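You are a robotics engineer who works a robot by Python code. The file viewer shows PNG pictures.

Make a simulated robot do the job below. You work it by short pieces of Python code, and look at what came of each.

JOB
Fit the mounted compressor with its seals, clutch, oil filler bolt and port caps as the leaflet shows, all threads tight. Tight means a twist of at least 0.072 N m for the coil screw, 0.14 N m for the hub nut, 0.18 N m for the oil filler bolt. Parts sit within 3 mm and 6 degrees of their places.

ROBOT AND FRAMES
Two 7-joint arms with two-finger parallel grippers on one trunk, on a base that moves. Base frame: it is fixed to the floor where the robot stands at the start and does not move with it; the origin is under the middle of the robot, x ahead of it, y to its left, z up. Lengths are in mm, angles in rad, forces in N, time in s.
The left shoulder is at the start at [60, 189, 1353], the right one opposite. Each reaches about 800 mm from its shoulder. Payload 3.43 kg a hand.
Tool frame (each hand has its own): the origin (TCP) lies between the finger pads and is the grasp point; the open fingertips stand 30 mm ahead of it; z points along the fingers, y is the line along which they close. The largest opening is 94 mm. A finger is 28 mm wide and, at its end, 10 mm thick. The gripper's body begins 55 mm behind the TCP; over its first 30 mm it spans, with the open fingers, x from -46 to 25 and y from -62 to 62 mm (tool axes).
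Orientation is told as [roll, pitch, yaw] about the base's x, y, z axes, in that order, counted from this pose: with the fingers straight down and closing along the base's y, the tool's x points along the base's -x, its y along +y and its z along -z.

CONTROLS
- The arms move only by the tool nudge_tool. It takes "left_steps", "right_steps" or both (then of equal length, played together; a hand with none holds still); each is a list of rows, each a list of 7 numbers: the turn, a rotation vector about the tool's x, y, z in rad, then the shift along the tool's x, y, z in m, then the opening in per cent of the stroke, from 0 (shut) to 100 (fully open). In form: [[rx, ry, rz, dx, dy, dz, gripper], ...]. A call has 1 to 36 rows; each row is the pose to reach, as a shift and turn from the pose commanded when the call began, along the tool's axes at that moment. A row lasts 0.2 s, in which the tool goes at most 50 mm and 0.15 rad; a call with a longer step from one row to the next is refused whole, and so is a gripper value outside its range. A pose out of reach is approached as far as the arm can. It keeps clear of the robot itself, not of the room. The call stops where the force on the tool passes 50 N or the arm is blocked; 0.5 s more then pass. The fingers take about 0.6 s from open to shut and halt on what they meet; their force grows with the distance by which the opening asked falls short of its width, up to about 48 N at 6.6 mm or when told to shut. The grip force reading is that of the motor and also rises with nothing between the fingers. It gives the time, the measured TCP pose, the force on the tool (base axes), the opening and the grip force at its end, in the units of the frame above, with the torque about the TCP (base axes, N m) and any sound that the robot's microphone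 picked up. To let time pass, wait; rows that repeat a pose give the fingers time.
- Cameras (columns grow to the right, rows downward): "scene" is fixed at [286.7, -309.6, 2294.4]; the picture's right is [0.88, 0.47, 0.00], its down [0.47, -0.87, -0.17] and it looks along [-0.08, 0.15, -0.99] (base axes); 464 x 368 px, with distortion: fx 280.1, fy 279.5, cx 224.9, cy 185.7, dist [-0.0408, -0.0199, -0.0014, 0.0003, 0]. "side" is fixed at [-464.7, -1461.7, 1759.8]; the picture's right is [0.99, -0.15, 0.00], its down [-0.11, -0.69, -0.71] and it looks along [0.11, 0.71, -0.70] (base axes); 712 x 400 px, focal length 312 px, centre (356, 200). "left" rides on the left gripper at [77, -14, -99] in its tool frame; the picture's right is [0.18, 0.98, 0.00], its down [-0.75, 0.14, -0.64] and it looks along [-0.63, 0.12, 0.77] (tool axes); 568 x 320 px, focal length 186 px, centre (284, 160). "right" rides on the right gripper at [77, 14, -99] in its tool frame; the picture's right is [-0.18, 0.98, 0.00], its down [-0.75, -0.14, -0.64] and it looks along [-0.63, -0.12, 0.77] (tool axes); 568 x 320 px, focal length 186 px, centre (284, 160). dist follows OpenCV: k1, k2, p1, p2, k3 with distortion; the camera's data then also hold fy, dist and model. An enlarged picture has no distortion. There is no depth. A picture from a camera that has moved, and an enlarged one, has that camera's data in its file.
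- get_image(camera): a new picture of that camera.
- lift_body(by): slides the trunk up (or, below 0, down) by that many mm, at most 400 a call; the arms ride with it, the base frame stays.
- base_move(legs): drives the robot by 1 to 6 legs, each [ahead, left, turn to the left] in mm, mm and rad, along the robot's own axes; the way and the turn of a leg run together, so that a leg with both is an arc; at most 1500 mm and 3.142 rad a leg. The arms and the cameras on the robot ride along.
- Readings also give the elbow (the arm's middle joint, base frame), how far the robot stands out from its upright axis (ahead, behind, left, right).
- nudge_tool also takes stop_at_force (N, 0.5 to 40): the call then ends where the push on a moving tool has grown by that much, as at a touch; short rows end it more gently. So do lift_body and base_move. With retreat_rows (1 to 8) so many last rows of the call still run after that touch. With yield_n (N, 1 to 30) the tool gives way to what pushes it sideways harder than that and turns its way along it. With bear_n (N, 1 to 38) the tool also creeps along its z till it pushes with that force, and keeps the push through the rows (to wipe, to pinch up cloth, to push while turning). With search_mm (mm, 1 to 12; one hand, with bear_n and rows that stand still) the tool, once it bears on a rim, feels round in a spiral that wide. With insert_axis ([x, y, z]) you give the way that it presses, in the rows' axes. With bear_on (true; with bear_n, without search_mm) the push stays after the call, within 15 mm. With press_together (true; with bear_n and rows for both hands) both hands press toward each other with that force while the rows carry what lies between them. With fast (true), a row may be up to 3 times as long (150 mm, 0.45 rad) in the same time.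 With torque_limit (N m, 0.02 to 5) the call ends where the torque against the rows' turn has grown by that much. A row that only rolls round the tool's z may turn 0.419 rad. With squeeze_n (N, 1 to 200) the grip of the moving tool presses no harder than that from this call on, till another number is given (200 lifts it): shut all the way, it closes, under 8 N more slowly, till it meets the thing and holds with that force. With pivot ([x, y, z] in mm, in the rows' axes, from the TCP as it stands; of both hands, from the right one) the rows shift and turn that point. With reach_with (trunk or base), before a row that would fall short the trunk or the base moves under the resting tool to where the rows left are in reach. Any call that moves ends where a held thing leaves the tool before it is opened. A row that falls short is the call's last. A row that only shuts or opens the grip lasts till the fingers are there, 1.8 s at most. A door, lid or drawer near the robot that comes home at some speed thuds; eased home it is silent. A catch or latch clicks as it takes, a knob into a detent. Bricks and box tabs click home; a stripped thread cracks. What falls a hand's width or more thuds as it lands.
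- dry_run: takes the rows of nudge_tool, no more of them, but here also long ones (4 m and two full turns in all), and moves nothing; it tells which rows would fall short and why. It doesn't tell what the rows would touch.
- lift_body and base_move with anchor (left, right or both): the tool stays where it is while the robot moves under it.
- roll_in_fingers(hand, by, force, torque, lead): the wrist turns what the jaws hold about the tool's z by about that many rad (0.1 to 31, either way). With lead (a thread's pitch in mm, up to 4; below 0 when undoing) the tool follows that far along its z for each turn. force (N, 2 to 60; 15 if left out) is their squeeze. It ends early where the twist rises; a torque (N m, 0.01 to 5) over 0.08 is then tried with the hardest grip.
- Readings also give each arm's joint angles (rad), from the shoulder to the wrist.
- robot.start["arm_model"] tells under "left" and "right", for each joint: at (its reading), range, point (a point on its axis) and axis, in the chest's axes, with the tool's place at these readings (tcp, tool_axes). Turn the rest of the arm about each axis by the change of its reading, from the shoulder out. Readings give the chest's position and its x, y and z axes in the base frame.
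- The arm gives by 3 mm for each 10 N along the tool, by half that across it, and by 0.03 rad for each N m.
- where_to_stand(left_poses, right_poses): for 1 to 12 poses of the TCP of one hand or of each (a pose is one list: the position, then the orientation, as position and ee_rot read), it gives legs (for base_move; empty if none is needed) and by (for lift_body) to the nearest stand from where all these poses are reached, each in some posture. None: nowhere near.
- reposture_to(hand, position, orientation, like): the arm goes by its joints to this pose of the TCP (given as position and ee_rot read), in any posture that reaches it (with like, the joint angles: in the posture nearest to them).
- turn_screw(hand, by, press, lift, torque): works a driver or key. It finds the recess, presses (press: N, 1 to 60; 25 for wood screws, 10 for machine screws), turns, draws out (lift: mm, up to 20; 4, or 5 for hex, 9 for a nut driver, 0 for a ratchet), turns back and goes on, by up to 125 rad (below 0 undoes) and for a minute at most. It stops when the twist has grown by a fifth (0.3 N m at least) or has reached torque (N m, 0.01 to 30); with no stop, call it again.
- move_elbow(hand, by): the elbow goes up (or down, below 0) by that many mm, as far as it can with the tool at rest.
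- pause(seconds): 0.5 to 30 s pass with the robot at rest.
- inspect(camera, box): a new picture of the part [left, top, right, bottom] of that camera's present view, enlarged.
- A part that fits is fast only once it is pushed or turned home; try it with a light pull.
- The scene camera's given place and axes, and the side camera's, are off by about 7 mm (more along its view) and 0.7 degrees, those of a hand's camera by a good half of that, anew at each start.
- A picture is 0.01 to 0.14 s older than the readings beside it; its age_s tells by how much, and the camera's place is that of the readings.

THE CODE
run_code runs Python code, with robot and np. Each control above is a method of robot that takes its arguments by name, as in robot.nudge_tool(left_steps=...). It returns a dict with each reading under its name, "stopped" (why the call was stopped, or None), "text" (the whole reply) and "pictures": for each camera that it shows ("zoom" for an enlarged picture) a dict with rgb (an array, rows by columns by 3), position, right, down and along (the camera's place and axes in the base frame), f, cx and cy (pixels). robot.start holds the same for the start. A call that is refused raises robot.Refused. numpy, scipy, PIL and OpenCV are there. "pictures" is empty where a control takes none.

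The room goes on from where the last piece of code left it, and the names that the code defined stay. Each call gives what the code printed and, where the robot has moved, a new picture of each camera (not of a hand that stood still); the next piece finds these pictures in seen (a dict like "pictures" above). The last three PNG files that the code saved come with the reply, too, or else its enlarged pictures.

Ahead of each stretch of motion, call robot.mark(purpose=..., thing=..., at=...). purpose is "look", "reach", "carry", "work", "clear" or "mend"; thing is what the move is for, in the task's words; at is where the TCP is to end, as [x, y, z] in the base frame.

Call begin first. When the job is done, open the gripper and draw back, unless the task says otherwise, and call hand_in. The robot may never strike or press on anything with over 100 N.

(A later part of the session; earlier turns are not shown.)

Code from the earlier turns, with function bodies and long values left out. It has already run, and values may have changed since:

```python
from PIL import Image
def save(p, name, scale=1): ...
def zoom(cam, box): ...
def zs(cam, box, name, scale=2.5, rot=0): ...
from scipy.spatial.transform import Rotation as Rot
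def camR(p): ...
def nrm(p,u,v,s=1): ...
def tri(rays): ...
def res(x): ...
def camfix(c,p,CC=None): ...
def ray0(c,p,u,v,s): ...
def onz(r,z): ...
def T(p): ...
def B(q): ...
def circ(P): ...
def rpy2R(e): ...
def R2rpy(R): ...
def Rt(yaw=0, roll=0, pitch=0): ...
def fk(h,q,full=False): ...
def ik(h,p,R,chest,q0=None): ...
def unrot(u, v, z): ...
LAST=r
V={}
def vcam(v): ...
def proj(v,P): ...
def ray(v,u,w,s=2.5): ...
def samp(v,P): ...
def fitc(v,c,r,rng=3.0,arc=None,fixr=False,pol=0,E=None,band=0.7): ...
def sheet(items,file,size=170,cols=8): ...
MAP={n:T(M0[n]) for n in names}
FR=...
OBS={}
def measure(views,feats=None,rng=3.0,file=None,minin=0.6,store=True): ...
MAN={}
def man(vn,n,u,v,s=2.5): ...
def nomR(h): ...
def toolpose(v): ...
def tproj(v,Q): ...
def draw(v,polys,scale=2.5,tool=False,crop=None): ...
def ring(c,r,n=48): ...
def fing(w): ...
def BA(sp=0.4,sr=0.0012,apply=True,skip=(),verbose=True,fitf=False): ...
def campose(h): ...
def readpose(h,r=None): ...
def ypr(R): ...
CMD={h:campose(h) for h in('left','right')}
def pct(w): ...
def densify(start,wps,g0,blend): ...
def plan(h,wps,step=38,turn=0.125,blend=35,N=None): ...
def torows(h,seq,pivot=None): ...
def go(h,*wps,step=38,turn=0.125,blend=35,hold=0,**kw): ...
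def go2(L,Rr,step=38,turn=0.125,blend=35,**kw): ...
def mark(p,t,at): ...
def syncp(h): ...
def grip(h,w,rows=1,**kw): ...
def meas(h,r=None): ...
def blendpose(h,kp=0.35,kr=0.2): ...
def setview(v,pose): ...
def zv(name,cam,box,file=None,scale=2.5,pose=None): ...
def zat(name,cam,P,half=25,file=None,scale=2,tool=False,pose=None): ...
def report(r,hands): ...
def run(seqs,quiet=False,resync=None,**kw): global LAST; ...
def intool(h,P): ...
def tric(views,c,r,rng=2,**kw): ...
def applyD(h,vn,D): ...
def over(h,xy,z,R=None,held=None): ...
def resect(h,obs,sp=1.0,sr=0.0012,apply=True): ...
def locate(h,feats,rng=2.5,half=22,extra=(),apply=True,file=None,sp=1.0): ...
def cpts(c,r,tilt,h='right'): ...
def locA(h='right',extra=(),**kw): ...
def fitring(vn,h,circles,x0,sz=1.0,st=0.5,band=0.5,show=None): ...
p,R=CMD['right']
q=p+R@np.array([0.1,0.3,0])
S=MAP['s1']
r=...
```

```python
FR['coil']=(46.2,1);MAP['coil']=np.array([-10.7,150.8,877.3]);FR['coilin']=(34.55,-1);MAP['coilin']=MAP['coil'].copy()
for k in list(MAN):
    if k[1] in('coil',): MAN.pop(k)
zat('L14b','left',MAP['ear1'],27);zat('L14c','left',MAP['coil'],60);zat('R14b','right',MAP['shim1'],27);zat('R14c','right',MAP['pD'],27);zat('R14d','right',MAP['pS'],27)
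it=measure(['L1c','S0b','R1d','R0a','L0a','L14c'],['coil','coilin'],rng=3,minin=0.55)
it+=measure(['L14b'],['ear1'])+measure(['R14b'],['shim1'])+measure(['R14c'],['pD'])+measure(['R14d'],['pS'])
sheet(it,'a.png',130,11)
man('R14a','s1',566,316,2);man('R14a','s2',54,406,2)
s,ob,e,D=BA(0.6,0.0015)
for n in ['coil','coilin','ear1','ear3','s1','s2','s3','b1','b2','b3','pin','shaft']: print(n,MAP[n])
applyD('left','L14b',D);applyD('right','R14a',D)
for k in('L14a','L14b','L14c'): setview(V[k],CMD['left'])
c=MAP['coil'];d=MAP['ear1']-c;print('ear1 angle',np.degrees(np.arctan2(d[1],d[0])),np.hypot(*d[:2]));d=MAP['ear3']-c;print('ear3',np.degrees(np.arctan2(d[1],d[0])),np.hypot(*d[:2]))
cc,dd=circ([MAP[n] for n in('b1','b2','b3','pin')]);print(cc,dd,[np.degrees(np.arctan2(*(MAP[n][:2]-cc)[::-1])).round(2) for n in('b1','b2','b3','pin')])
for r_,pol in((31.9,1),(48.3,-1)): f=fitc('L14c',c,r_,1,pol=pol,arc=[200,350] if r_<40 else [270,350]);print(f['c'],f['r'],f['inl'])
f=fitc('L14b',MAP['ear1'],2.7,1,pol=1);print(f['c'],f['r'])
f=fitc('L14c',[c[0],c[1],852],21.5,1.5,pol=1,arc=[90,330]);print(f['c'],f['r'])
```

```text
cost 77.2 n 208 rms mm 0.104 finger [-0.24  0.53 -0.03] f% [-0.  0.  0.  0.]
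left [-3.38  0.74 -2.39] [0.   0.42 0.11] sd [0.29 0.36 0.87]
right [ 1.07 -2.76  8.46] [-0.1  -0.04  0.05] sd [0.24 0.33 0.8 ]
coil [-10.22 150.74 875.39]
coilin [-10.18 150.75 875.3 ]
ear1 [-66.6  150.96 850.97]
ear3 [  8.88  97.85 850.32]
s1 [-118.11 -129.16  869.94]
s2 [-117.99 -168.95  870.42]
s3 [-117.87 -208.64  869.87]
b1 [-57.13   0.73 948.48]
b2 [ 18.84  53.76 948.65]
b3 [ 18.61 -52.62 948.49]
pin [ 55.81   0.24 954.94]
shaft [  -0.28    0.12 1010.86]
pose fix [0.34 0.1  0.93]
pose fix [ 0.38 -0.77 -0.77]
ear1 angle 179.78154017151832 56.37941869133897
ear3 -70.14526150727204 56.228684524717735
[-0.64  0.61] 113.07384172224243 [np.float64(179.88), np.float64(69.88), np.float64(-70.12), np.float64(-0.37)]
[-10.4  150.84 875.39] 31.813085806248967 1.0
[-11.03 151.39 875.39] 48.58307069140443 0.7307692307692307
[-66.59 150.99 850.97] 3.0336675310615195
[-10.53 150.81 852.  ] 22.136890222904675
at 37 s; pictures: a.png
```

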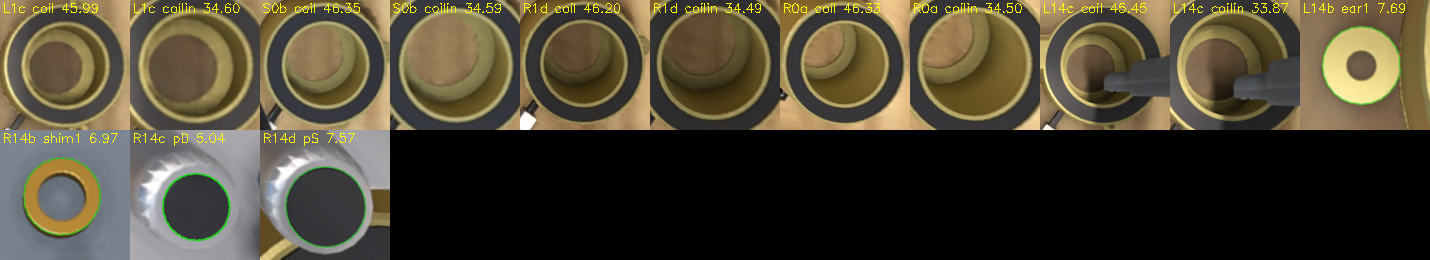

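```python
c=MAP['coil'].copy()
mark('reach','coil',[c[0],c[1]+38.4,893])
r=go('left',([c[0],c[1]+38.4,892.8],Rt(0),pct(28)),step=25)
r=grip('left',0,squeeze_n=200)
def coilpose(h='left',x0=None,show=None,pre='cp'):
    zat(pre+'1',h,[0,-38.4,17.5],62,tool=True);
    x=fitring(pre+'1',h,[(45.7,0,[-170,60],1),(34.1,0,[-170,50],-1)],x0 if x0 is not None else [0,-38.4,17.5,0,0],sz=0.7,st=[0.1,0.1],band=1.0,show=show)
    p,R=CMD[h];Rc=R@Rot.from_rotvec([x[3],x[4],0]).as_matrix();top=p+R@x[:3];eb=top+Rc[:,2]*24.4
    zat(pre+'2',h,eb+Rc[:,0]*56.4,27);f=fitc(pre+'2',eb+Rc[:,0]*56.4,3.03,2.5,pol=1,E=Rc[:,:2].T);d=f['c']-eb
    print('top',top,'bottom',eb,'axis',Rc[:,2],'ear',f['c'],'r',np.linalg.norm(d).round(2),'angle',np.degrees(np.arctan2(-d[1],-d[0])).round(2))
    return x,eb,Rc,f['c']
xc,eb,Rc,ear=coilpose(show='a.png')
```

```text
left at [-11.1  188.7  892.24] [ 0.08  0.11 -0.27] | -cmd [-0.89 -0.44 -0.56] | F [-0.59  0.9  -0.6 ] Tq [0.0, 0.0, 0.01] w 27.6 g 0.1
left at [-11.07 188.92 892.36] [-0.04  0.13 -0.15] | -cmd [-0.86 -0.22 -0.44] | F [-0.86 -0.5  -0.7 ] Tq [-0.101, -0.033, 0.05] w 19.6 g 48.3
ring in tool [  0.92 -38.77  15.82] tilt [0.08 0.03] rms 0.154
top [-11.14 150.37 876.98] bottom [-11.16 150.33 852.58] axis [-0. -0. -1.] ear [-66.78 150.24 852.61] r 55.62 angle 0.1
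at 40 s; pictures: scene, left, side, a.png
```

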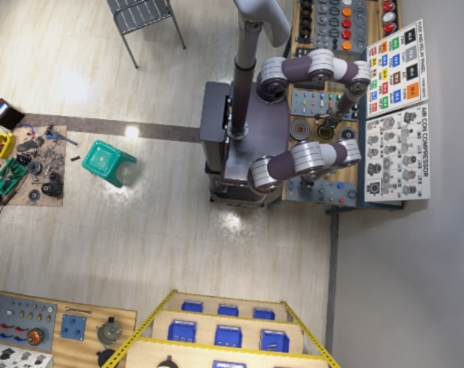

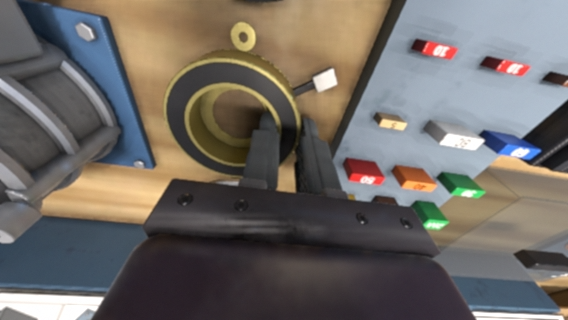

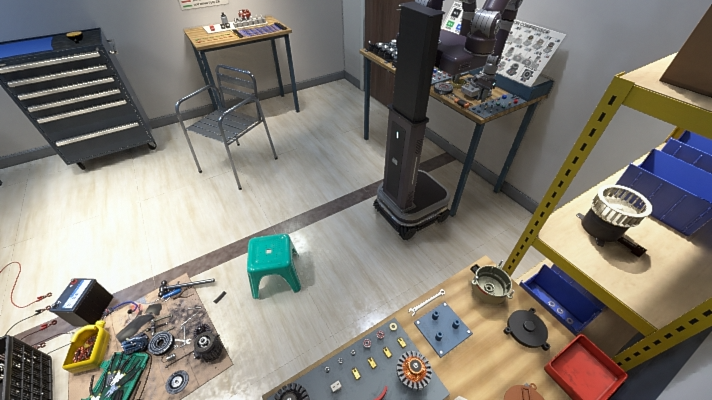

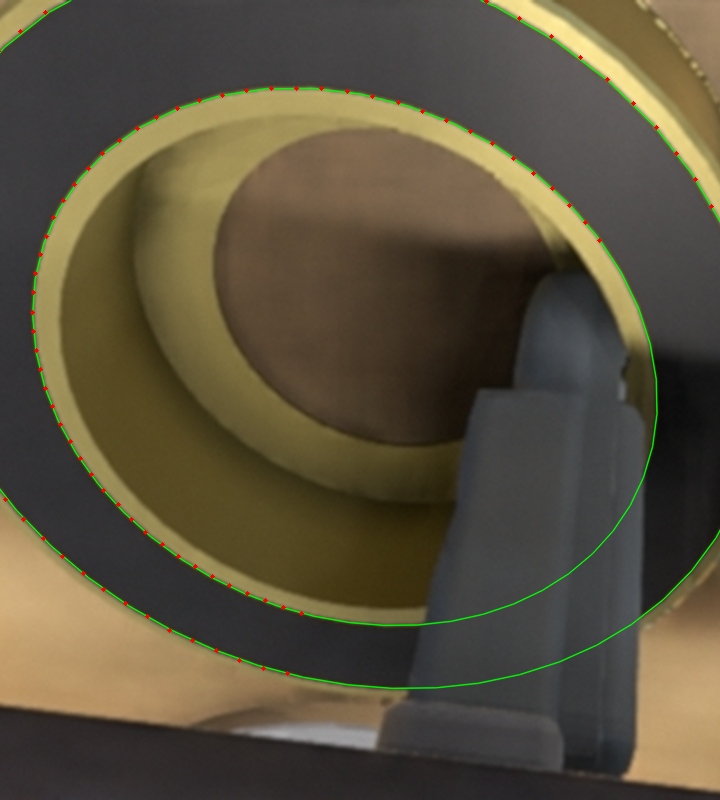

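```python
def addbig(vn,n,c,r,pol,rng=3,arc=None,minin=0.5):
    f=fitc(vn,c,r,rng,pol=pol,arc=arc,band=1.2)
    if f is None or f['inl']<minin: print('skip',vn,n);return
    H,W=V[vn]['rgb'].shape[:2]
    for k,e in enumerate([[1,0,0],[0,1,0],[-1,0,0],[0,-1,0]]):
        P=f['c']+f['r']*np.array(e);u=proj(vn,P)
        if -20<u[0]<W+20 and -20<u[1]<H+20: OBS[(vn,f'{n}{k}')]=u;MAP.setdefault(f'{n}{k}',P)
    print(vn,n,f['c'],round(f['r'],2),round(f['inl'],2))
for vn in ['L1c','S0b','R1d','R0a','L14a']:
    addbig(vn,'coilO',MAP['coil'],46.0,1);addbig(vn,'coilI',MAP['coil'],34.3,-1)
for vn in ['L1c','S0b','R1d','R0a']:
    f=fitc(vn,[119.6,149.5,855],35,3,pol=1,band=1.2);print(vn,'hub dark',f['c'],f['r'],f['inl'])
s,ob,e,D=BA(0.6,0.0015,apply=False,fitf=True)
s,ob,e,D=BA(0.6,0.0015)
print(D[tuple(V['L14b']['position'])], (MAP['coilO0']-MAP['coilO2'])/2,(MAP['coilI1']-MAP['coilI3'])/2)
for n in ['coil','ear1','s1','s2','s3','b1','b2','b3','pin','shaft','wash']: print(n,MAP[n])
```

```text
L1c coilO [ -9.85 151.03 875.39] 46.17 0.81
L1c coilI [ -9.84 151.04 875.39] 34.76 0.76
S0b coilO [ -9.79 151.25 875.39] 46.4 0.91
S0b coilI [ -9.79 151.24 875.39] 34.61 0.89
R1d coilO [-11.12 149.97 875.39] 46.31 0.95
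R1d coilI [-11.09 149.91 875.39] 34.57 0.99
R0a coilO [ -9.98 150.5  875.39] 46.42 0.92
R0a coilI [-10.03 150.43 875.39] 34.55 0.92
L14a coilO [-10.27 150.72 875.39] 46.15 0.87
L14a coilI [-10.26 150.76 875.39] 34.52 0.84
L1c hub dark [122.05 150.83 855.  ] 35.83464648489761 0.525
S0b hub dark [121.46 151.02 855.  ] 36.04229667949614 0.8666666666666667
R1d hub dark [120.25 149.8  855.  ] 36.00039539968365 0.6833333333333333
R0a hub dark [123.78 151.62 855.  ] 35.05009186298847 0.39166666666666666
cost 76.8 n 248 rms mm 0.09 finger [-0.2   0.65 -0.04] f% [-0.86 -0.02  0.09  0.26]
left [-3.46  0.68 -2.94] [-0.04  0.44  0.14] sd [0.29 0.36 1.01]
right [ 1.   -2.63  7.71] [-0.08 -0.01  0.07] sd [0.24 0.33 0.91]
cost 79.6 n 248 rms mm 0.094 finger [-0.24  0.54 -0.03] f% [-0.  0.  0.  0.]
left [-3.4   0.65 -2.44] [-0.03  0.42  0.14] sd [0.28 0.35 0.87]
right [ 1.08 -2.73  8.4 ] [-0.09 -0.04  0.06] sd [0.24 0.32 0.79]
[ 0.09  0.35 -0.35 -0.   -0.   -0.  ] [46.29 -0.03  0.04] [ 0.04 34.64 -0.05]
coil [-10.02 150.79 875.57]
ear1 [-66.46 151.01 851.1 ]
s1 [-118.06 -129.09  870.08]
s2 [-117.97 -168.87  870.56]
s3 [-117.85 -208.54  870.  ]
b1 [-57.07   0.75 948.65]
b2 [ 18.9   53.75 948.84]
b3 [ 18.64 -52.61 948.67]
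pin [ 55.85   0.23 955.13]
shaft [  -0.25    0.1  1011.02]
wash [  40.96 -172.81  856.61]
at 40 s; pictures: none, as the robot has not moved
```

```python
AX=np.array([-0.45,0.45])
def coilpose(h='left',x0=None,show=None,pre='cp'):
    zat(pre+'1',h,[0,-38.4,17.5],75,tool=True);
    x=fitring(pre+'1',h,[(46.25,0,[-170,60],1),(34.6,0,[-170,50],-1)],x0 if x0 is not None else [0,-38.8,17.3,0,0],sz=1.0,st=[0.1,0.1],band=1.0,show=show)
    p,R=CMD[h];Rc=R@Rot.from_rotvec([x[3],x[4],0]).as_matrix();top=p+R@x[:3];eb=top+Rc[:,2]*24.45
    zat(pre+'2',h,eb+Rc[:,0]*56.4,27);f=fitc(pre+'2',eb+Rc[:,0]*56.4,3.03,2.5,pol=0,E=Rc[:,:2].T);g=fitc(pre+'2',f['c'],7.85,1,pol=0,E=Rc[:,:2].T,arc=[-110,110]);d=g['c']-eb
    print('top',top,'bottom',eb,'axis deg',np.degrees(Rc[:2,2]),'ear',f['c'],g['c'],'r',np.linalg.norm(d).round(2),'angle',np.degrees(np.arctan2(-d[1],-d[0])).round(2))
    return x,eb,Rc,g['c']
xc,eb,Rc,ear=coilpose()
p=CMD['left'][0];off=(eb-p)[:2]
mark('carry','coil',[AX[0]-off[0],AX[1]-off[1],992])
r=go('left',([p[0],p[1],1000],),([p[0]+3,p[1]-30,1075],),([AX[0]-off[0],AX[1]-off[1],1078],),([AX[0]-off[0],AX[1]-off[1],1018],),blend=25,step=32)
blendpose('left',0.4,0.3)
locate('left',['pS','pD','b1','shim2','shim1'],file='b.png')
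xc,eb,Rc,ear=coilpose(x0=xc)
zv('t','left',[130,0,350,160],'a.png',2)
```

```text
ring in tool [  0.03 -39.05  17.3 ] tilt [0.04 0.06] rms 0.116
top [-10.25 150.09 875.5 ] bottom [-10.27 150.07 851.05] axis deg [-0.06 -0.04] ear [-66.59 150.01 851.11] [-66.59 150.02 851.11] r 56.32 angle 0.05
left at [  -0.66   39.11 1017.64] [ 0.42  0.17 -0.33] | -cmd [-0.27 -0.4  -0.36] | F [ 0.11 -0.26 -5.1 ] Tq [0.206, -0.001, -0.04] w 19.6 g 48.1
[] ring in tool [  0.04 -39.02  17.29] tilt [0.04 0.01] rms 0.119
top [  -0.62    0.37 1000.48] bottom [ -0.65   0.41 976.03] axis deg [-0.07  0.09] ear [-56.95   0.49 976.09] [-56.99   0.49 976.09] r 56.34 angle -0.08
at 43 s; pictures: scene, left, side, a.png
```

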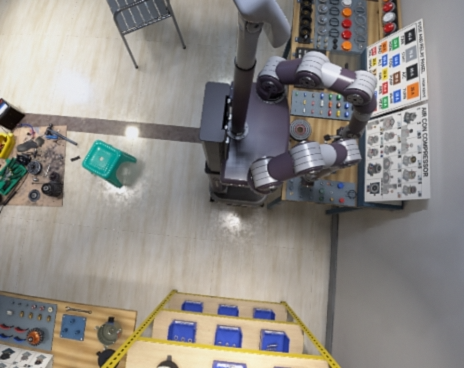

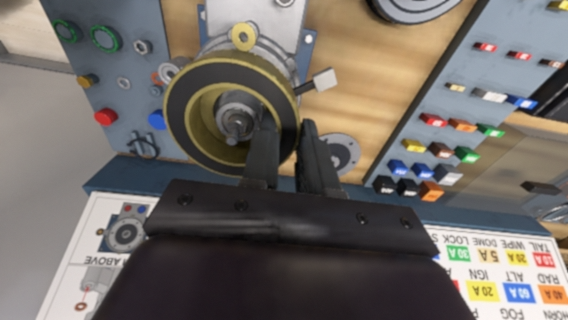

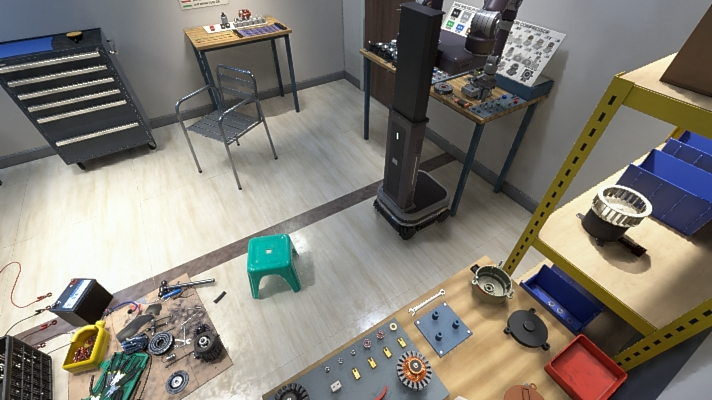

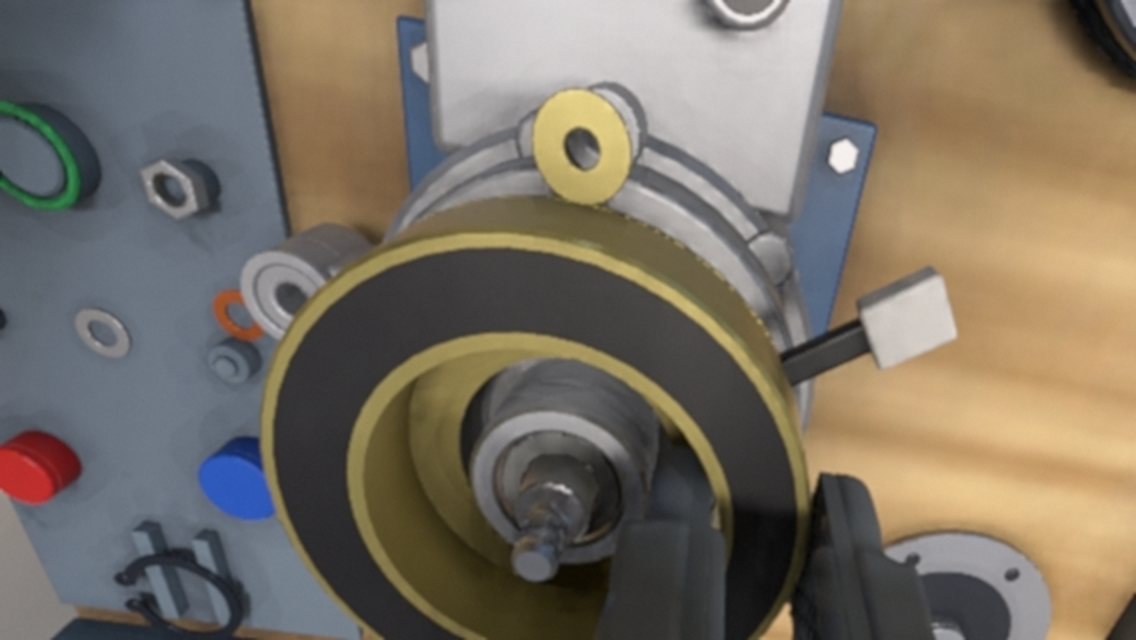

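```python
CMD['left']=(CMD['left'][0],meas('left')[1])
zat('L15a','left',[*AX,992],27,'a.png',2.5)
locate('left',['wash','oil'],apply=False)
for z in (985.5,986.5):
    f=fitc('L15a',[*AX,z],16.5,2,pol=-1,arc=[130,330]);g=fitc('L15a',[*AX,z],12.9,2,pol=1,arc=[120,300]);print(z,f['c'],f['r'],f['inl'],g['c'],g['r'],g['inl'])
f=fitc('L15a',[*AX,1011.0],3.05,1.5);print('stud',f['c'],f['r'],f['inl'])
zat('L15b','left',MAP['pS'],27);f=fitc('L15b',MAP['pS'],7.5,2,pol=1,arc=[-60,50],fixr=True);print(f['c']-MAP['pS'],f['inl'])
xc,eb,Rc,ear=coilpose(x0=xc)
zat('R15','right',[0,-20,970],45,'b.png',2)
```

```text
['_wash', '_oil'] resect [-0.75  0.41  0.3 ] [-0.03 -0.   -0.01] n 2 res 0.5 -> [  -1.25   39.77 1018.15]
985.5 [  0.42   0.42 985.5 ] 16.691025656674206 0.9848484848484849 [  0.4    0.38 985.5 ] 13.28853402736962 0.9833333333333333
986.5 [ -0.16   0.57 986.5 ] 16.56040869837752 0.9848484848484849 [ -0.2    0.53 986.5 ] 13.172489137395045 0.9666666666666667
stud [   0.83    0.25 1011.  ] 3.0262263107481893 0.9
[ 0.67 -0.04  0.  ] 0.7777777777777778
ring in tool [  0.03 -39.03  17.28] tilt [0.03 0.01] rms 0.12
top [  -0.81    0.46 1000.29] bottom [ -0.89   0.63 975.84] axis deg [-0.18  0.39] ear [-57.2    0.93 976.02] [-57.24   0.93 976.02] r 56.35 angle -0.31
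at 43 s; pictures: a.png, b.png
```

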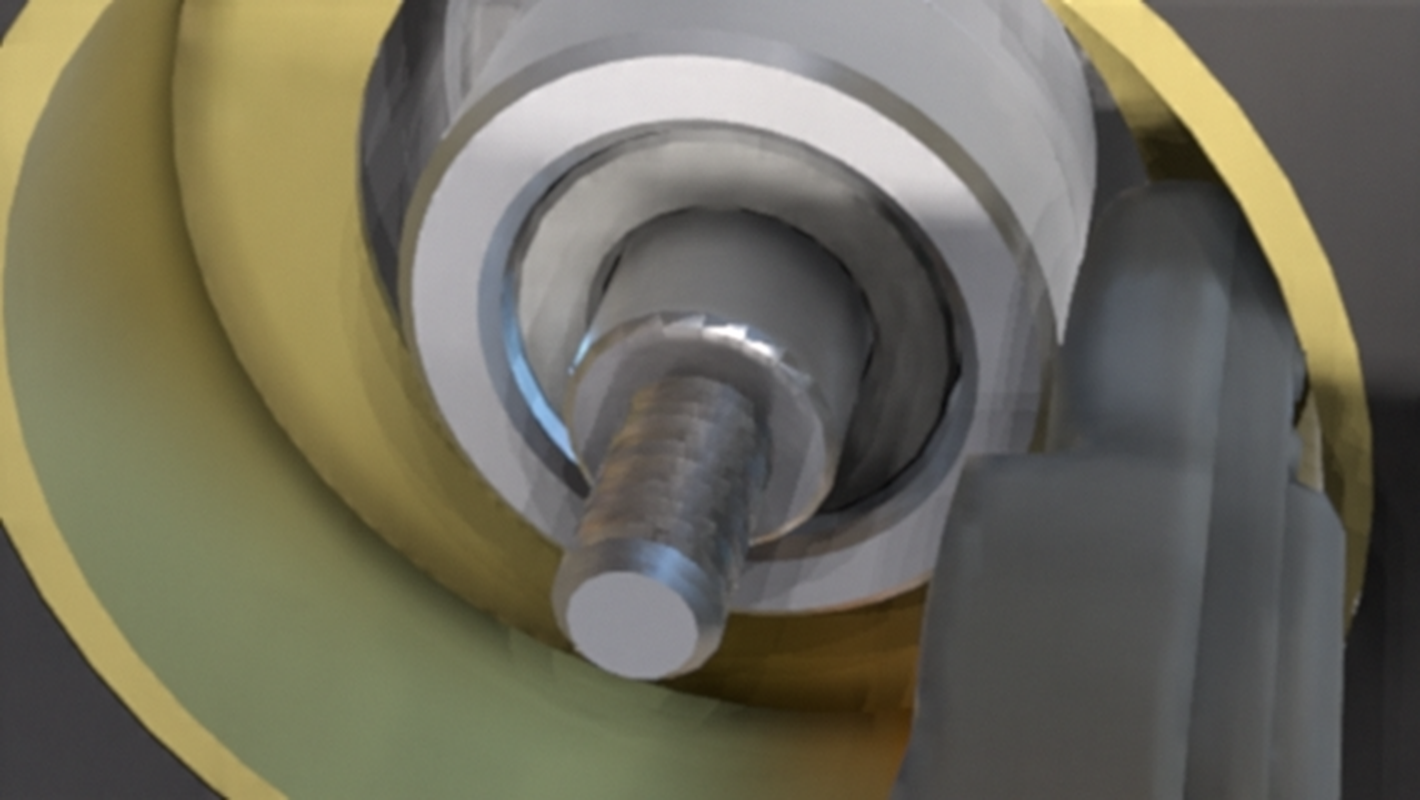

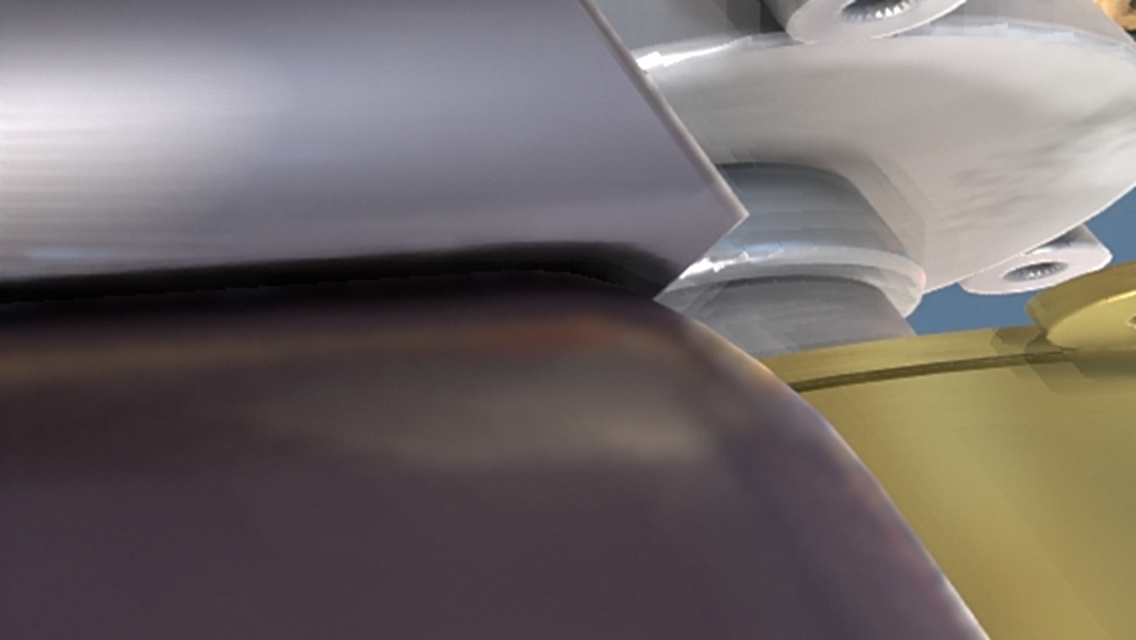

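```python
CMD['left']=(CMD['left'][0]+[-0.7,0.05,0],CMD['left'][1])
Hc=np.array([0.03,-39.03,17.28+24.45]);Rn=Rt(-0.15)
t=lambda z:over('left',AX,z,Rn,Hc)
r=go('left',(t(1015),Rn),(t(1003),),step=6,blend=1,stop_at_force=6)
if not r['stopped']:
    r=go('left',(t(989.5),),step=2.2,stop_at_force=7)
zv('t','left',[130,0,350,160],'a.png',2)
```

```text
left at [   0.65   38.96 1002.88] [-0.34 -0.34  0.21] | -cmd [ 0.96 -0.52 -0.12] | F [-0.52 -0.21 -5.2 ] Tq [0.193, -0.006, 0.05] w 19.6 g 48.1
left at [ -0.23  39.39 992.96] [-0.4   0.06  0.  ] | -cmd [ 0.09 -0.09  3.46] | F [-1.56  0.66 -3.  ] Tq [0.243, 0.06, -0.01] w 19.6 g 48.2
NOTE stopped in row 8 (left hand): the force on the tool changed by as much as was asked; the commanded pose now lies on the row's line, as far along as the tool got ["stopped in row 8 (left hand): the force on the tool changed by as much as was asked; the commanded pose now lies on the row's line, as far along as the tool got"]
at 46 s; pictures: scene, left, side, a.png
```

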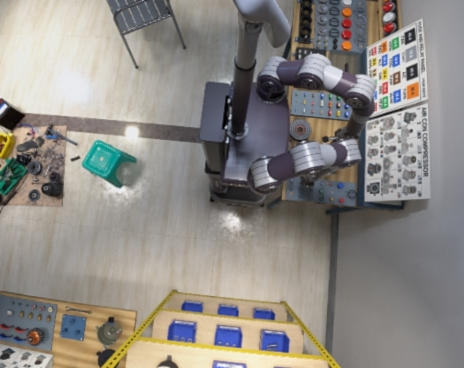

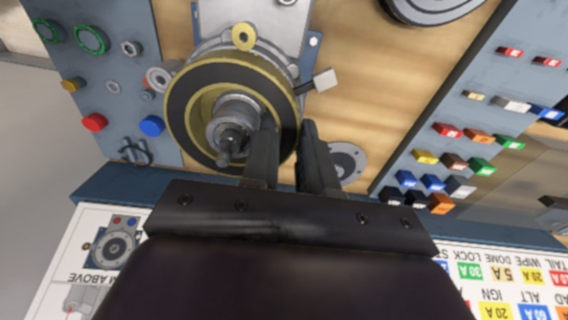

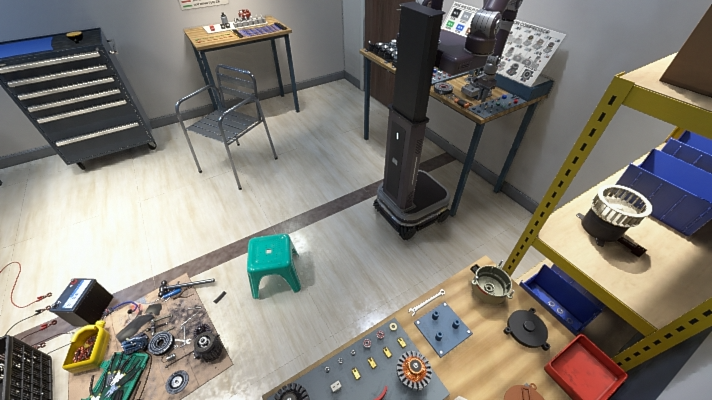

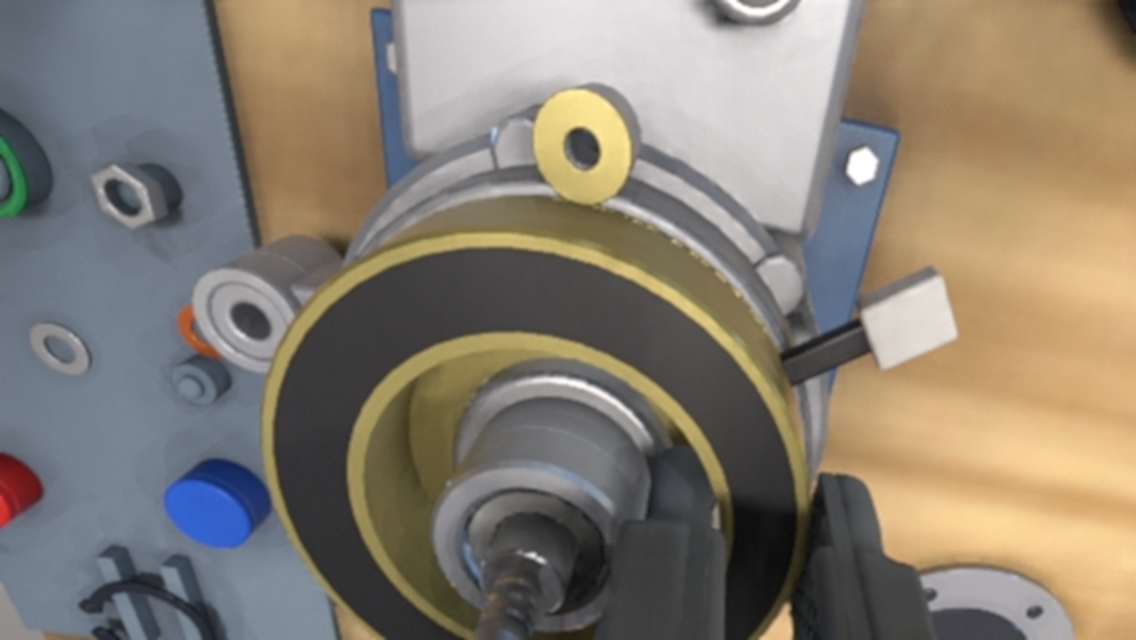

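```python
zat('L16','left',MAP['b1'],27,'a.png',2)
locate('left',['wash','oil'],apply=True)
xc,eb,Rc,ear=coilpose(x0=xc)
zat('R16','right',MAP['b3'],27,'b.png',2);zat('R16b','right',MAP['b1'],27,'c.png',2)
```

```text
['_wash', '_oil'] resect [-0.27  0.42 -0.05] [-0.01 -0.02  0.03] n 2 res 0.7 -> [ -0.49  39.81 992.91]
ring in tool [  0.13 -38.98  17.03] tilt [-0.38  0.08] rms 0.131
top [ -0.62   0.71 976.16] bottom [ -0.67   0.7  951.71] axis deg [-0.12 -0.03] ear [-56.93   0.52 951.83] [-56.96   0.53 951.83] r 56.29 angle 0.17
at 46 s; pictures: a.png, b.png, c.png
```

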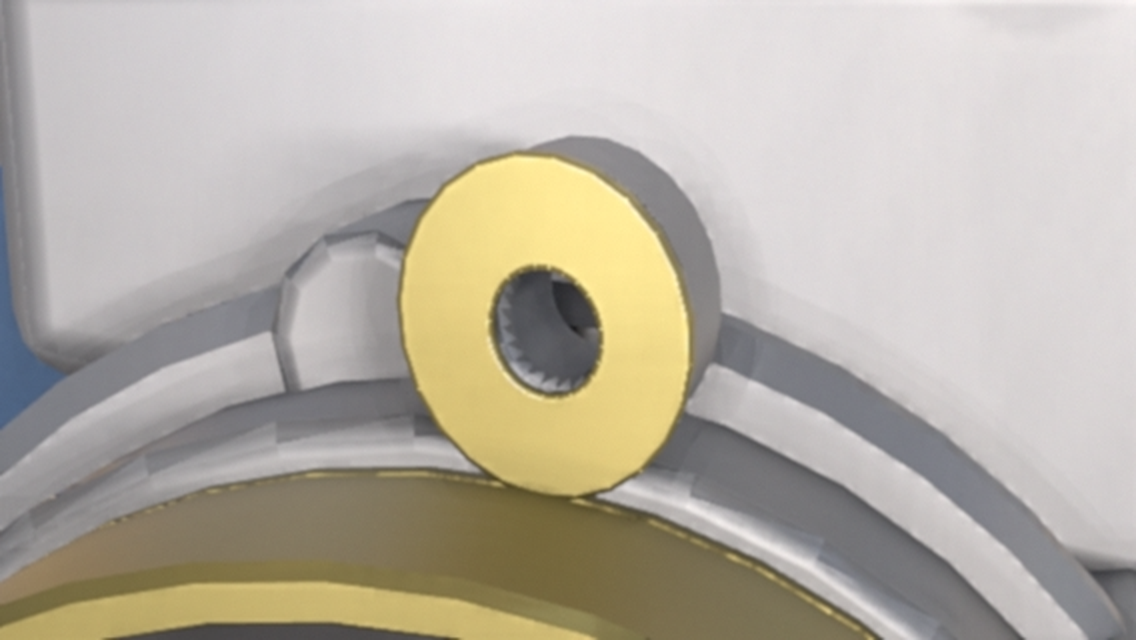

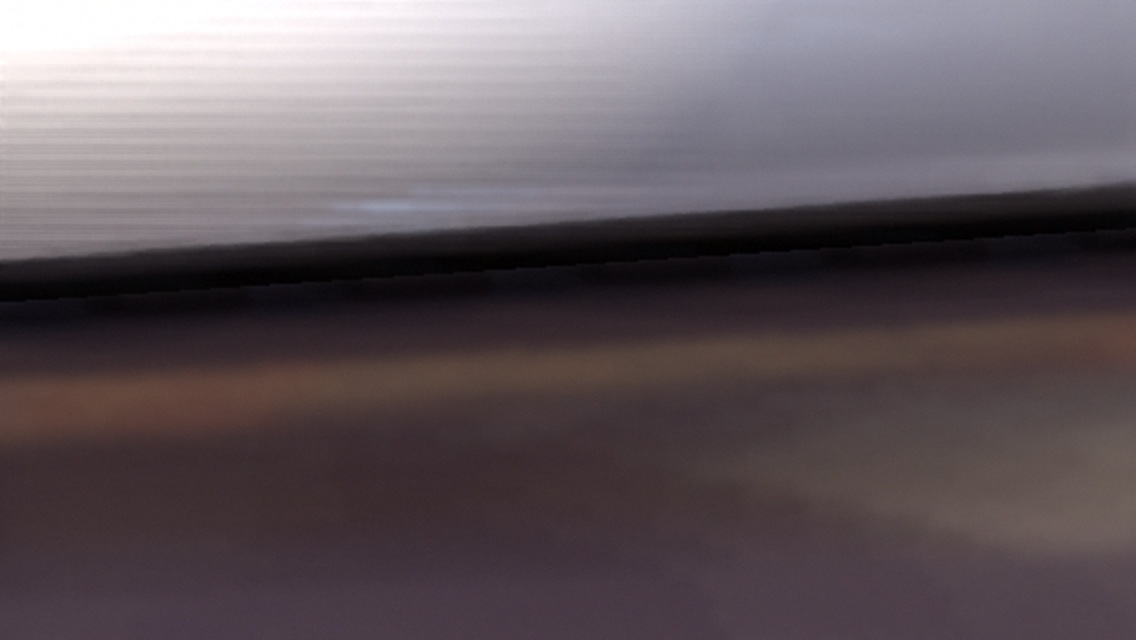

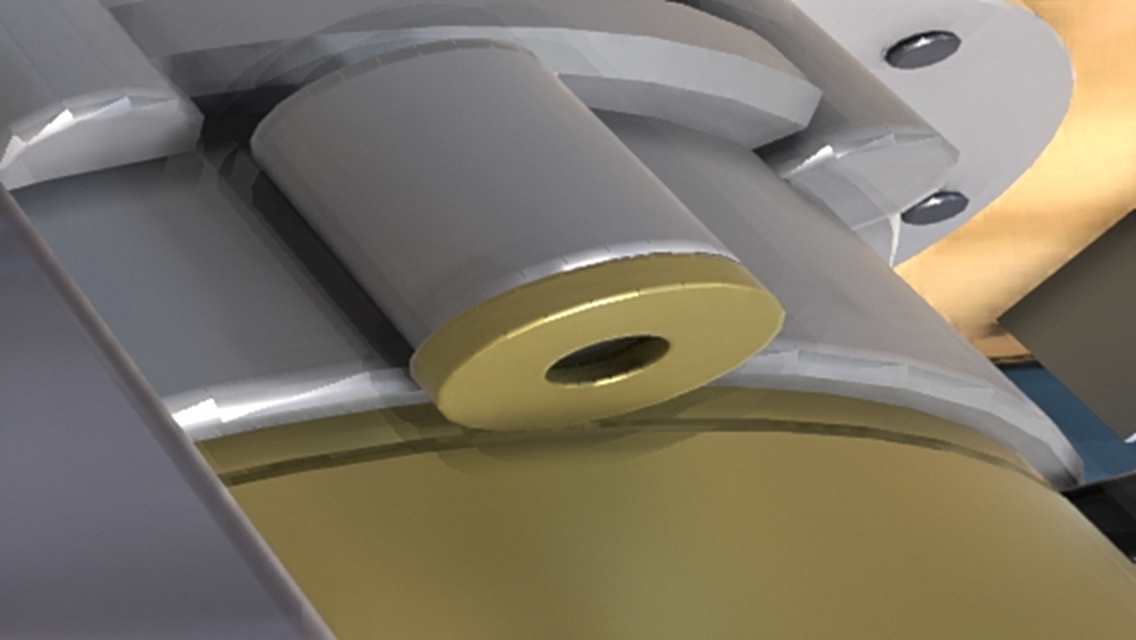

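```python
ch=T(LAST['chest position']);print(ch,LAST['left_joint angles'])
def Rx(a): return Rot.from_rotvec([np.radians(a),0,0]).as_matrix()
def Rz(a): return Rot.from_rotvec([0,0,np.radians(a)]).as_matrix()
for yaw in (90,-90):
  for az in (0,30):
    q=ik('left',[-192,-25,885],Rt(yaw),ch)[0];out=[]
    for s in np.linspace(0,1,19):
        p=np.array([-192,-25,950])*(1-s)+np.array([-170,-20,1080])*s;R=Rz(az*s)@Rx(-90*s)@Rt(yaw)
        q,e=ik('left',p,R,ch,q);out.append(np.r_[q,e])
    print(yaw,az);print(np.array(out)[::3])
```

```text
[-422.33  -21.38 1346.7 ] [-0.332, 0.866, 0.478, 1.552, 0.024, 0.241, 0.316]
90 0
[[-0.84  0.83  0.69  1.82 -0.   -0.2   2.42  0.  ]
 [-0.67  0.78  0.71  1.96 -0.43 -0.51  2.63  0.  ]
 [-0.46  0.77  0.75  2.01 -0.7  -0.77  2.63  0.  ]
 [-0.24  0.82  0.77  2.   -0.98 -0.97  2.61  0.  ]
 [-0.06  0.9   0.76  1.95 -1.26 -1.14  2.62  0.  ]
 [ 0.05  1.01  0.75  1.86 -1.5  -1.31  2.65  0.  ]
 [ 0.09  1.13  0.73  1.75 -1.65 -1.53  2.67  0.  ]]
90 30
[[-0.84  0.83  0.69  1.82 -0.   -0.2   2.42  0.  ]
 [-0.68  0.77  0.73  1.96 -0.38 -0.53  2.68  0.  ]
 [-0.51  0.75  0.81  2.02 -0.54 -0.86  2.7   0.  ]
 [-0.33  0.77  0.91  2.01 -0.7  -1.16  2.65  0.  ]
 [-0.17  0.84  1.    1.94 -0.86 -1.43  2.59  0.  ]
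 [-0.08  0.94  1.08  1.82 -1.01 -1.68  2.54  0.  ]
 [-0.1   1.06  1.14  1.68 -1.08 -1.97  2.51  0.  ]]
-90 0
[[-0.84  0.83  0.7   1.81 -0.   -0.2  -0.72  0.  ]
 [-0.67  0.78  0.72  1.95 -0.43 -0.51 -0.51  0.  ]
 [-0.46  0.77  0.76  2.01 -0.7  -0.77 -0.51  0.  ]
 [-0.24  0.81  0.78  2.   -0.99 -0.97 -0.53  0.  ]
 [-0.06  0.9   0.77  1.94 -1.27 -1.14 -0.52  0.  ]
 [ 0.05  1.01  0.75  1.86 -1.5  -1.31 -0.49  0.  ]
 [ 0.09  1.13  0.74  1.75 -1.65 -1.53 -0.47  0.  ]]
-90 30
[[-0.84  0.83  0.7   1.81 -0.   -0.2  -0.72  0.  ]
 [-0.68  0.77  0.73  1.96 -0.38 -0.53 -0.46  0.  ]
 [-0.51  0.74  0.82  2.01 -0.54 -0.86 -0.44  0.  ]
 [-0.33  0.77  0.92  2.   -0.7  -1.16 -0.49  0.  ]
 [-0.17  0.84  1.01  1.93 -0.86 -1.43 -0.55  0.  ]
 [-0.08  0.94  1.09  1.82 -1.01 -1.68 -0.6   0.  ]
 [-0.1   1.05  1.14  1.68 -1.08 -1.97 -0.63  0.  ]]
at 46 s; pictures: none, as the robot has not moved
```

```python
p,R=CMD['left']
mark('clear','coil',[-185,150,1060])
q=p+[0,0.8,-0.7]
r=run({'left':[(p+[0,0,-0.7],R,pct(22.8)),(q,R,pct(22.8)),(q,R,pct(22.8))]})
r=go('left',([q[0],q[1],1058],R,pct(23)),([-80,95,1075],Rt(-45),pct(40)),([-185,150,1060],Rt(-90),pct(46)),blend=25)
blendpose('left',0.5,0.4)
zat('L17a','left',[0,0,965],45,'a.png',2)
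zat('R14a','right',MAP['s1'],27)
for n in('s1','s2'):
    f=fitc('R14a',MAP[n],2.75,1.2,pol=1);g=fitc('R14a',f['c'],3.35,0.5,pol=0);print(n,f['c'],f['r'],g['c'],g['r'])
c=fitc('R14a',MAP['s1'],2.75,1.2,pol=1)['c']
im=draw('R14a',[ring(c,3.4),ring(c-[0,0,1],4.3),ring(c-[0,0,4],4.3),ring(c-[0,0,15],4.2)],4)[280:780,900:1400];Image.fromarray(im).save('b.png')
```

```text
left at [  0.1   39.46 991.88] [-0.33  0.02 -0.01] | -cmd [ 0.6  -1.15 -0.33] | F [-1.5   1.07  0.5 ] Tq [0.051, 0.044, -0.02] w 23.4 g 0.0
left at [-186.1   150.29 1058.99] [  0.3   -0.01 -90.41] | -cmd [-1.1   0.29 -1.01] | F [ 0.43  0.25 -0.2 ] Tq [0.016, 0.037, -0.01] w 44.8 g 0.1
s1 [-117.82 -129.22  870.08] 2.859997141382755 [-117.42 -129.46  870.08] 3.186280479153552
s2 [-117.6  -168.77  870.56] 2.837409669745928 [-117.25 -169.2   870.56] 3.269448013406296
at 50 s; pictures: scene, left, side, a.png, b.png
```

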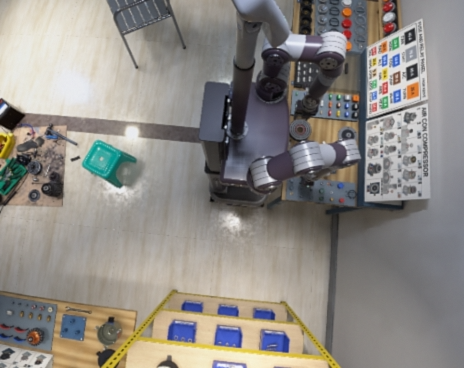

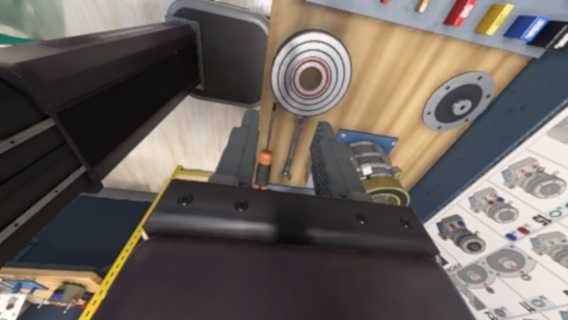

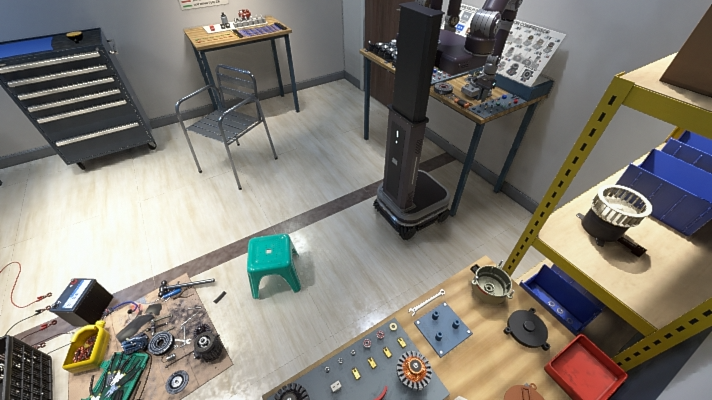

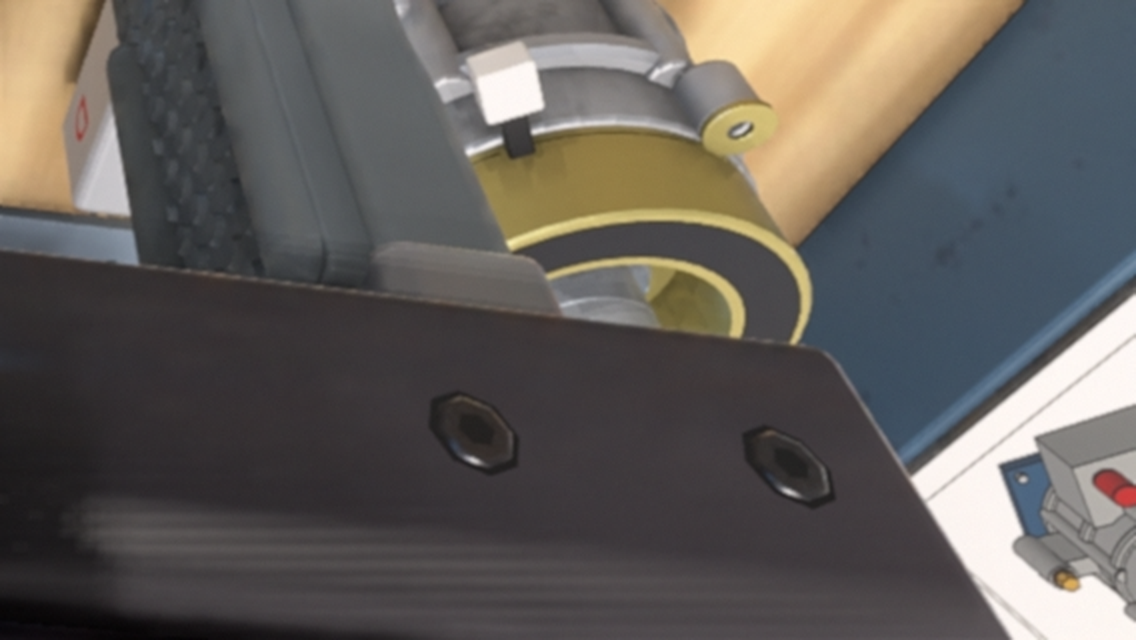

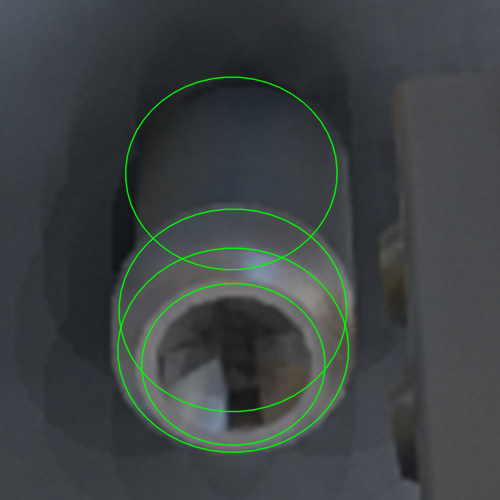

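```python
def screwtop(vn,c0):
    f=fitc(vn,c0,2.85,1.5,pol=1);return f
c=screwtop('R14a',MAP['s1'])['c']
tg=np.array([c[0]-8.5,c[1],870.1-3.6+30])
mark('reach','coil screw',tg)
r=go('right',(tg,Rt(0),pct(15)),step=18)
zat('R18a','right',c,27);f=screwtop('R18a',c);print(f['c'],f['r'],f['inl'],intool('right',f['c']))
HELD=intool('right',f['c'])
r=grip('right',0,squeeze_n=20)
zat('R18b','right',c,27,'a.png',2)
```

```text
right at [-126.59 -131.26  898.03] [-0.03 -0.11 -0.04] | -cmd [-0.27 -2.04  1.53] | F [-0.35 -0.07  0.6 ] Tq [0.004, 0.009, 0.0] w 16.5 g 0.0
[-118.26 -128.91  870.08] 2.8482287323466773 0.9416666666666667 [-8.06  0.31 26.42]
right at [-125.71 -129.64  896.55] [ 0.07  0.03 -0.09] | -cmd [ 0.61 -0.42  0.05] | F [ 0.11  1.8  -0.3 ] Tq [0.013, 0.005, 0.02] w 8.4 g 28.0
at 53 s; pictures: scene, right, side, a.png
```

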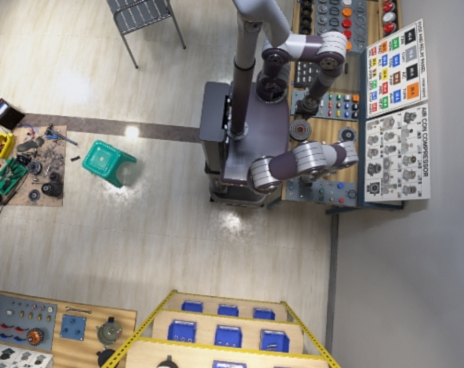

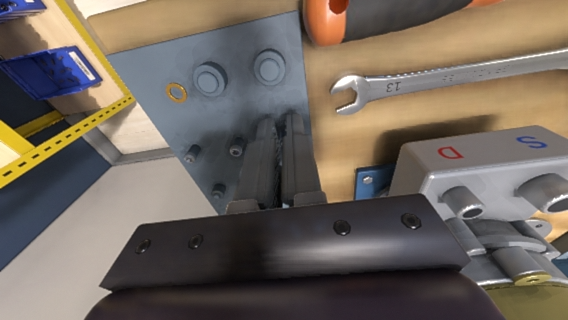

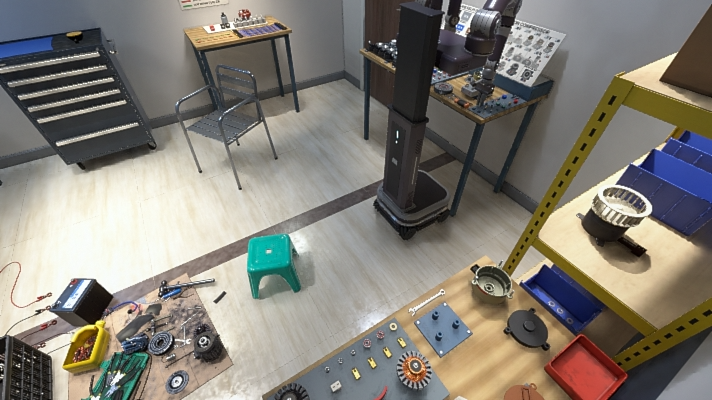

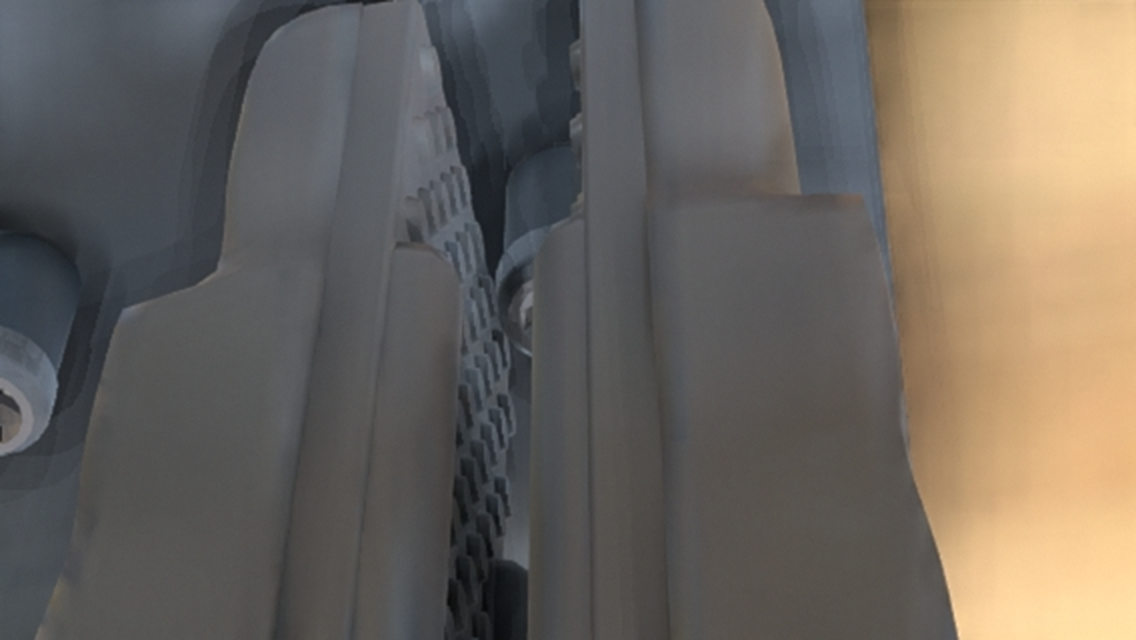

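```python
HELD=np.array([-8.1,0,26.4])
p=CMD['right'][0]
tg=over('right',MAP['b1'],1000,Rt(0))
mark('carry','coil screw',tg-[0,0,10])
r=go('right',(p+[0,0.2,14],),step=5,stop_at_force=10)
if not r['stopped']:
    r=go('right',([p[0],p[1],1000],),([-90,-40,1022],),(tg+[0,0,22],),(tg,),blend=25)
    blendpose('right',0.4)
    locate('right',['pS','pD','shim2','shim1','oil'],file='c.png')
    zat('R19','right',[-8,0,38],27,'a.png',2,tool=True)
    zat('D19','side',[-57,0,965],33,'b.png',2)
```

```text
right at [-127.24 -129.21  898.67] [-0.    0.03 -0.01] | -cmd [ -0.92  -0.19 -11.83] | F [-0.85 -0.73  3.1 ] Tq [0.033, -0.025, 0.02] w 8.1 g 26.9
NOTE stopped in row 3 (right hand): the force on the tool changed by as much as was asked; the commanded pose now lies on the row's line, as far along as the tool got ["stopped in row 3 (right hand): the force on the tool changed by as much as was asked; the commanded pose now lies on the row's line, as far along as the tool got"]
at 54 s; pictures: scene, side
```

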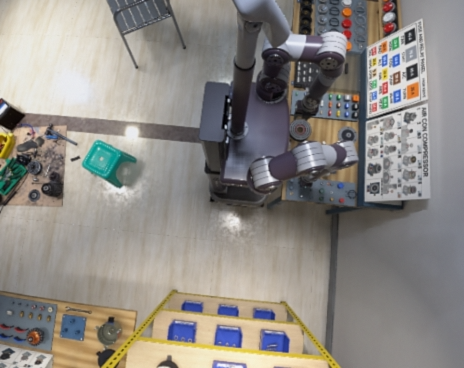

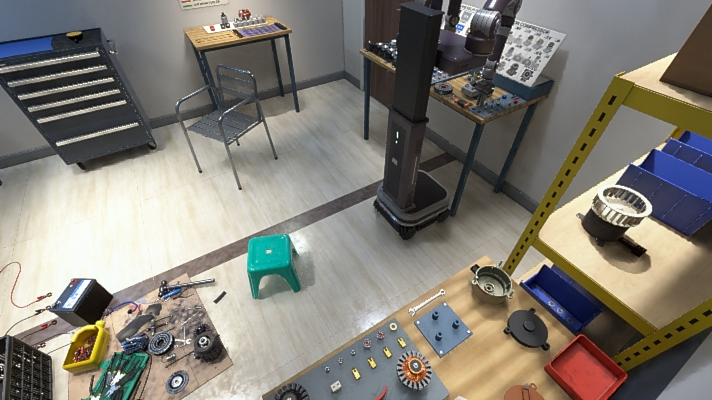

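```python
locate('right',['pS','pD','shim1'])
zat('R19','right',MAP['s1'],27,'a.png',2)
zat('D19','side',MAP['s1'],33,'b.png',2)
p=dict(robot.get_image(camera='scene')['pictures']['scene']);p['cam']='scene';print(proj(p,MAP['s1']))
zat('S19','scene',MAP['s1'],31,'c.png',2.5)
```

```text
['_shim1'] resect [ 0.55  0.8  -0.28] [ 0. -0.  0.] n 1 res 0.1 -> [-126.69 -128.41  898.39]
[302.52 181.35]
at 54 s; pictures: a.png, b.png, c.png
```

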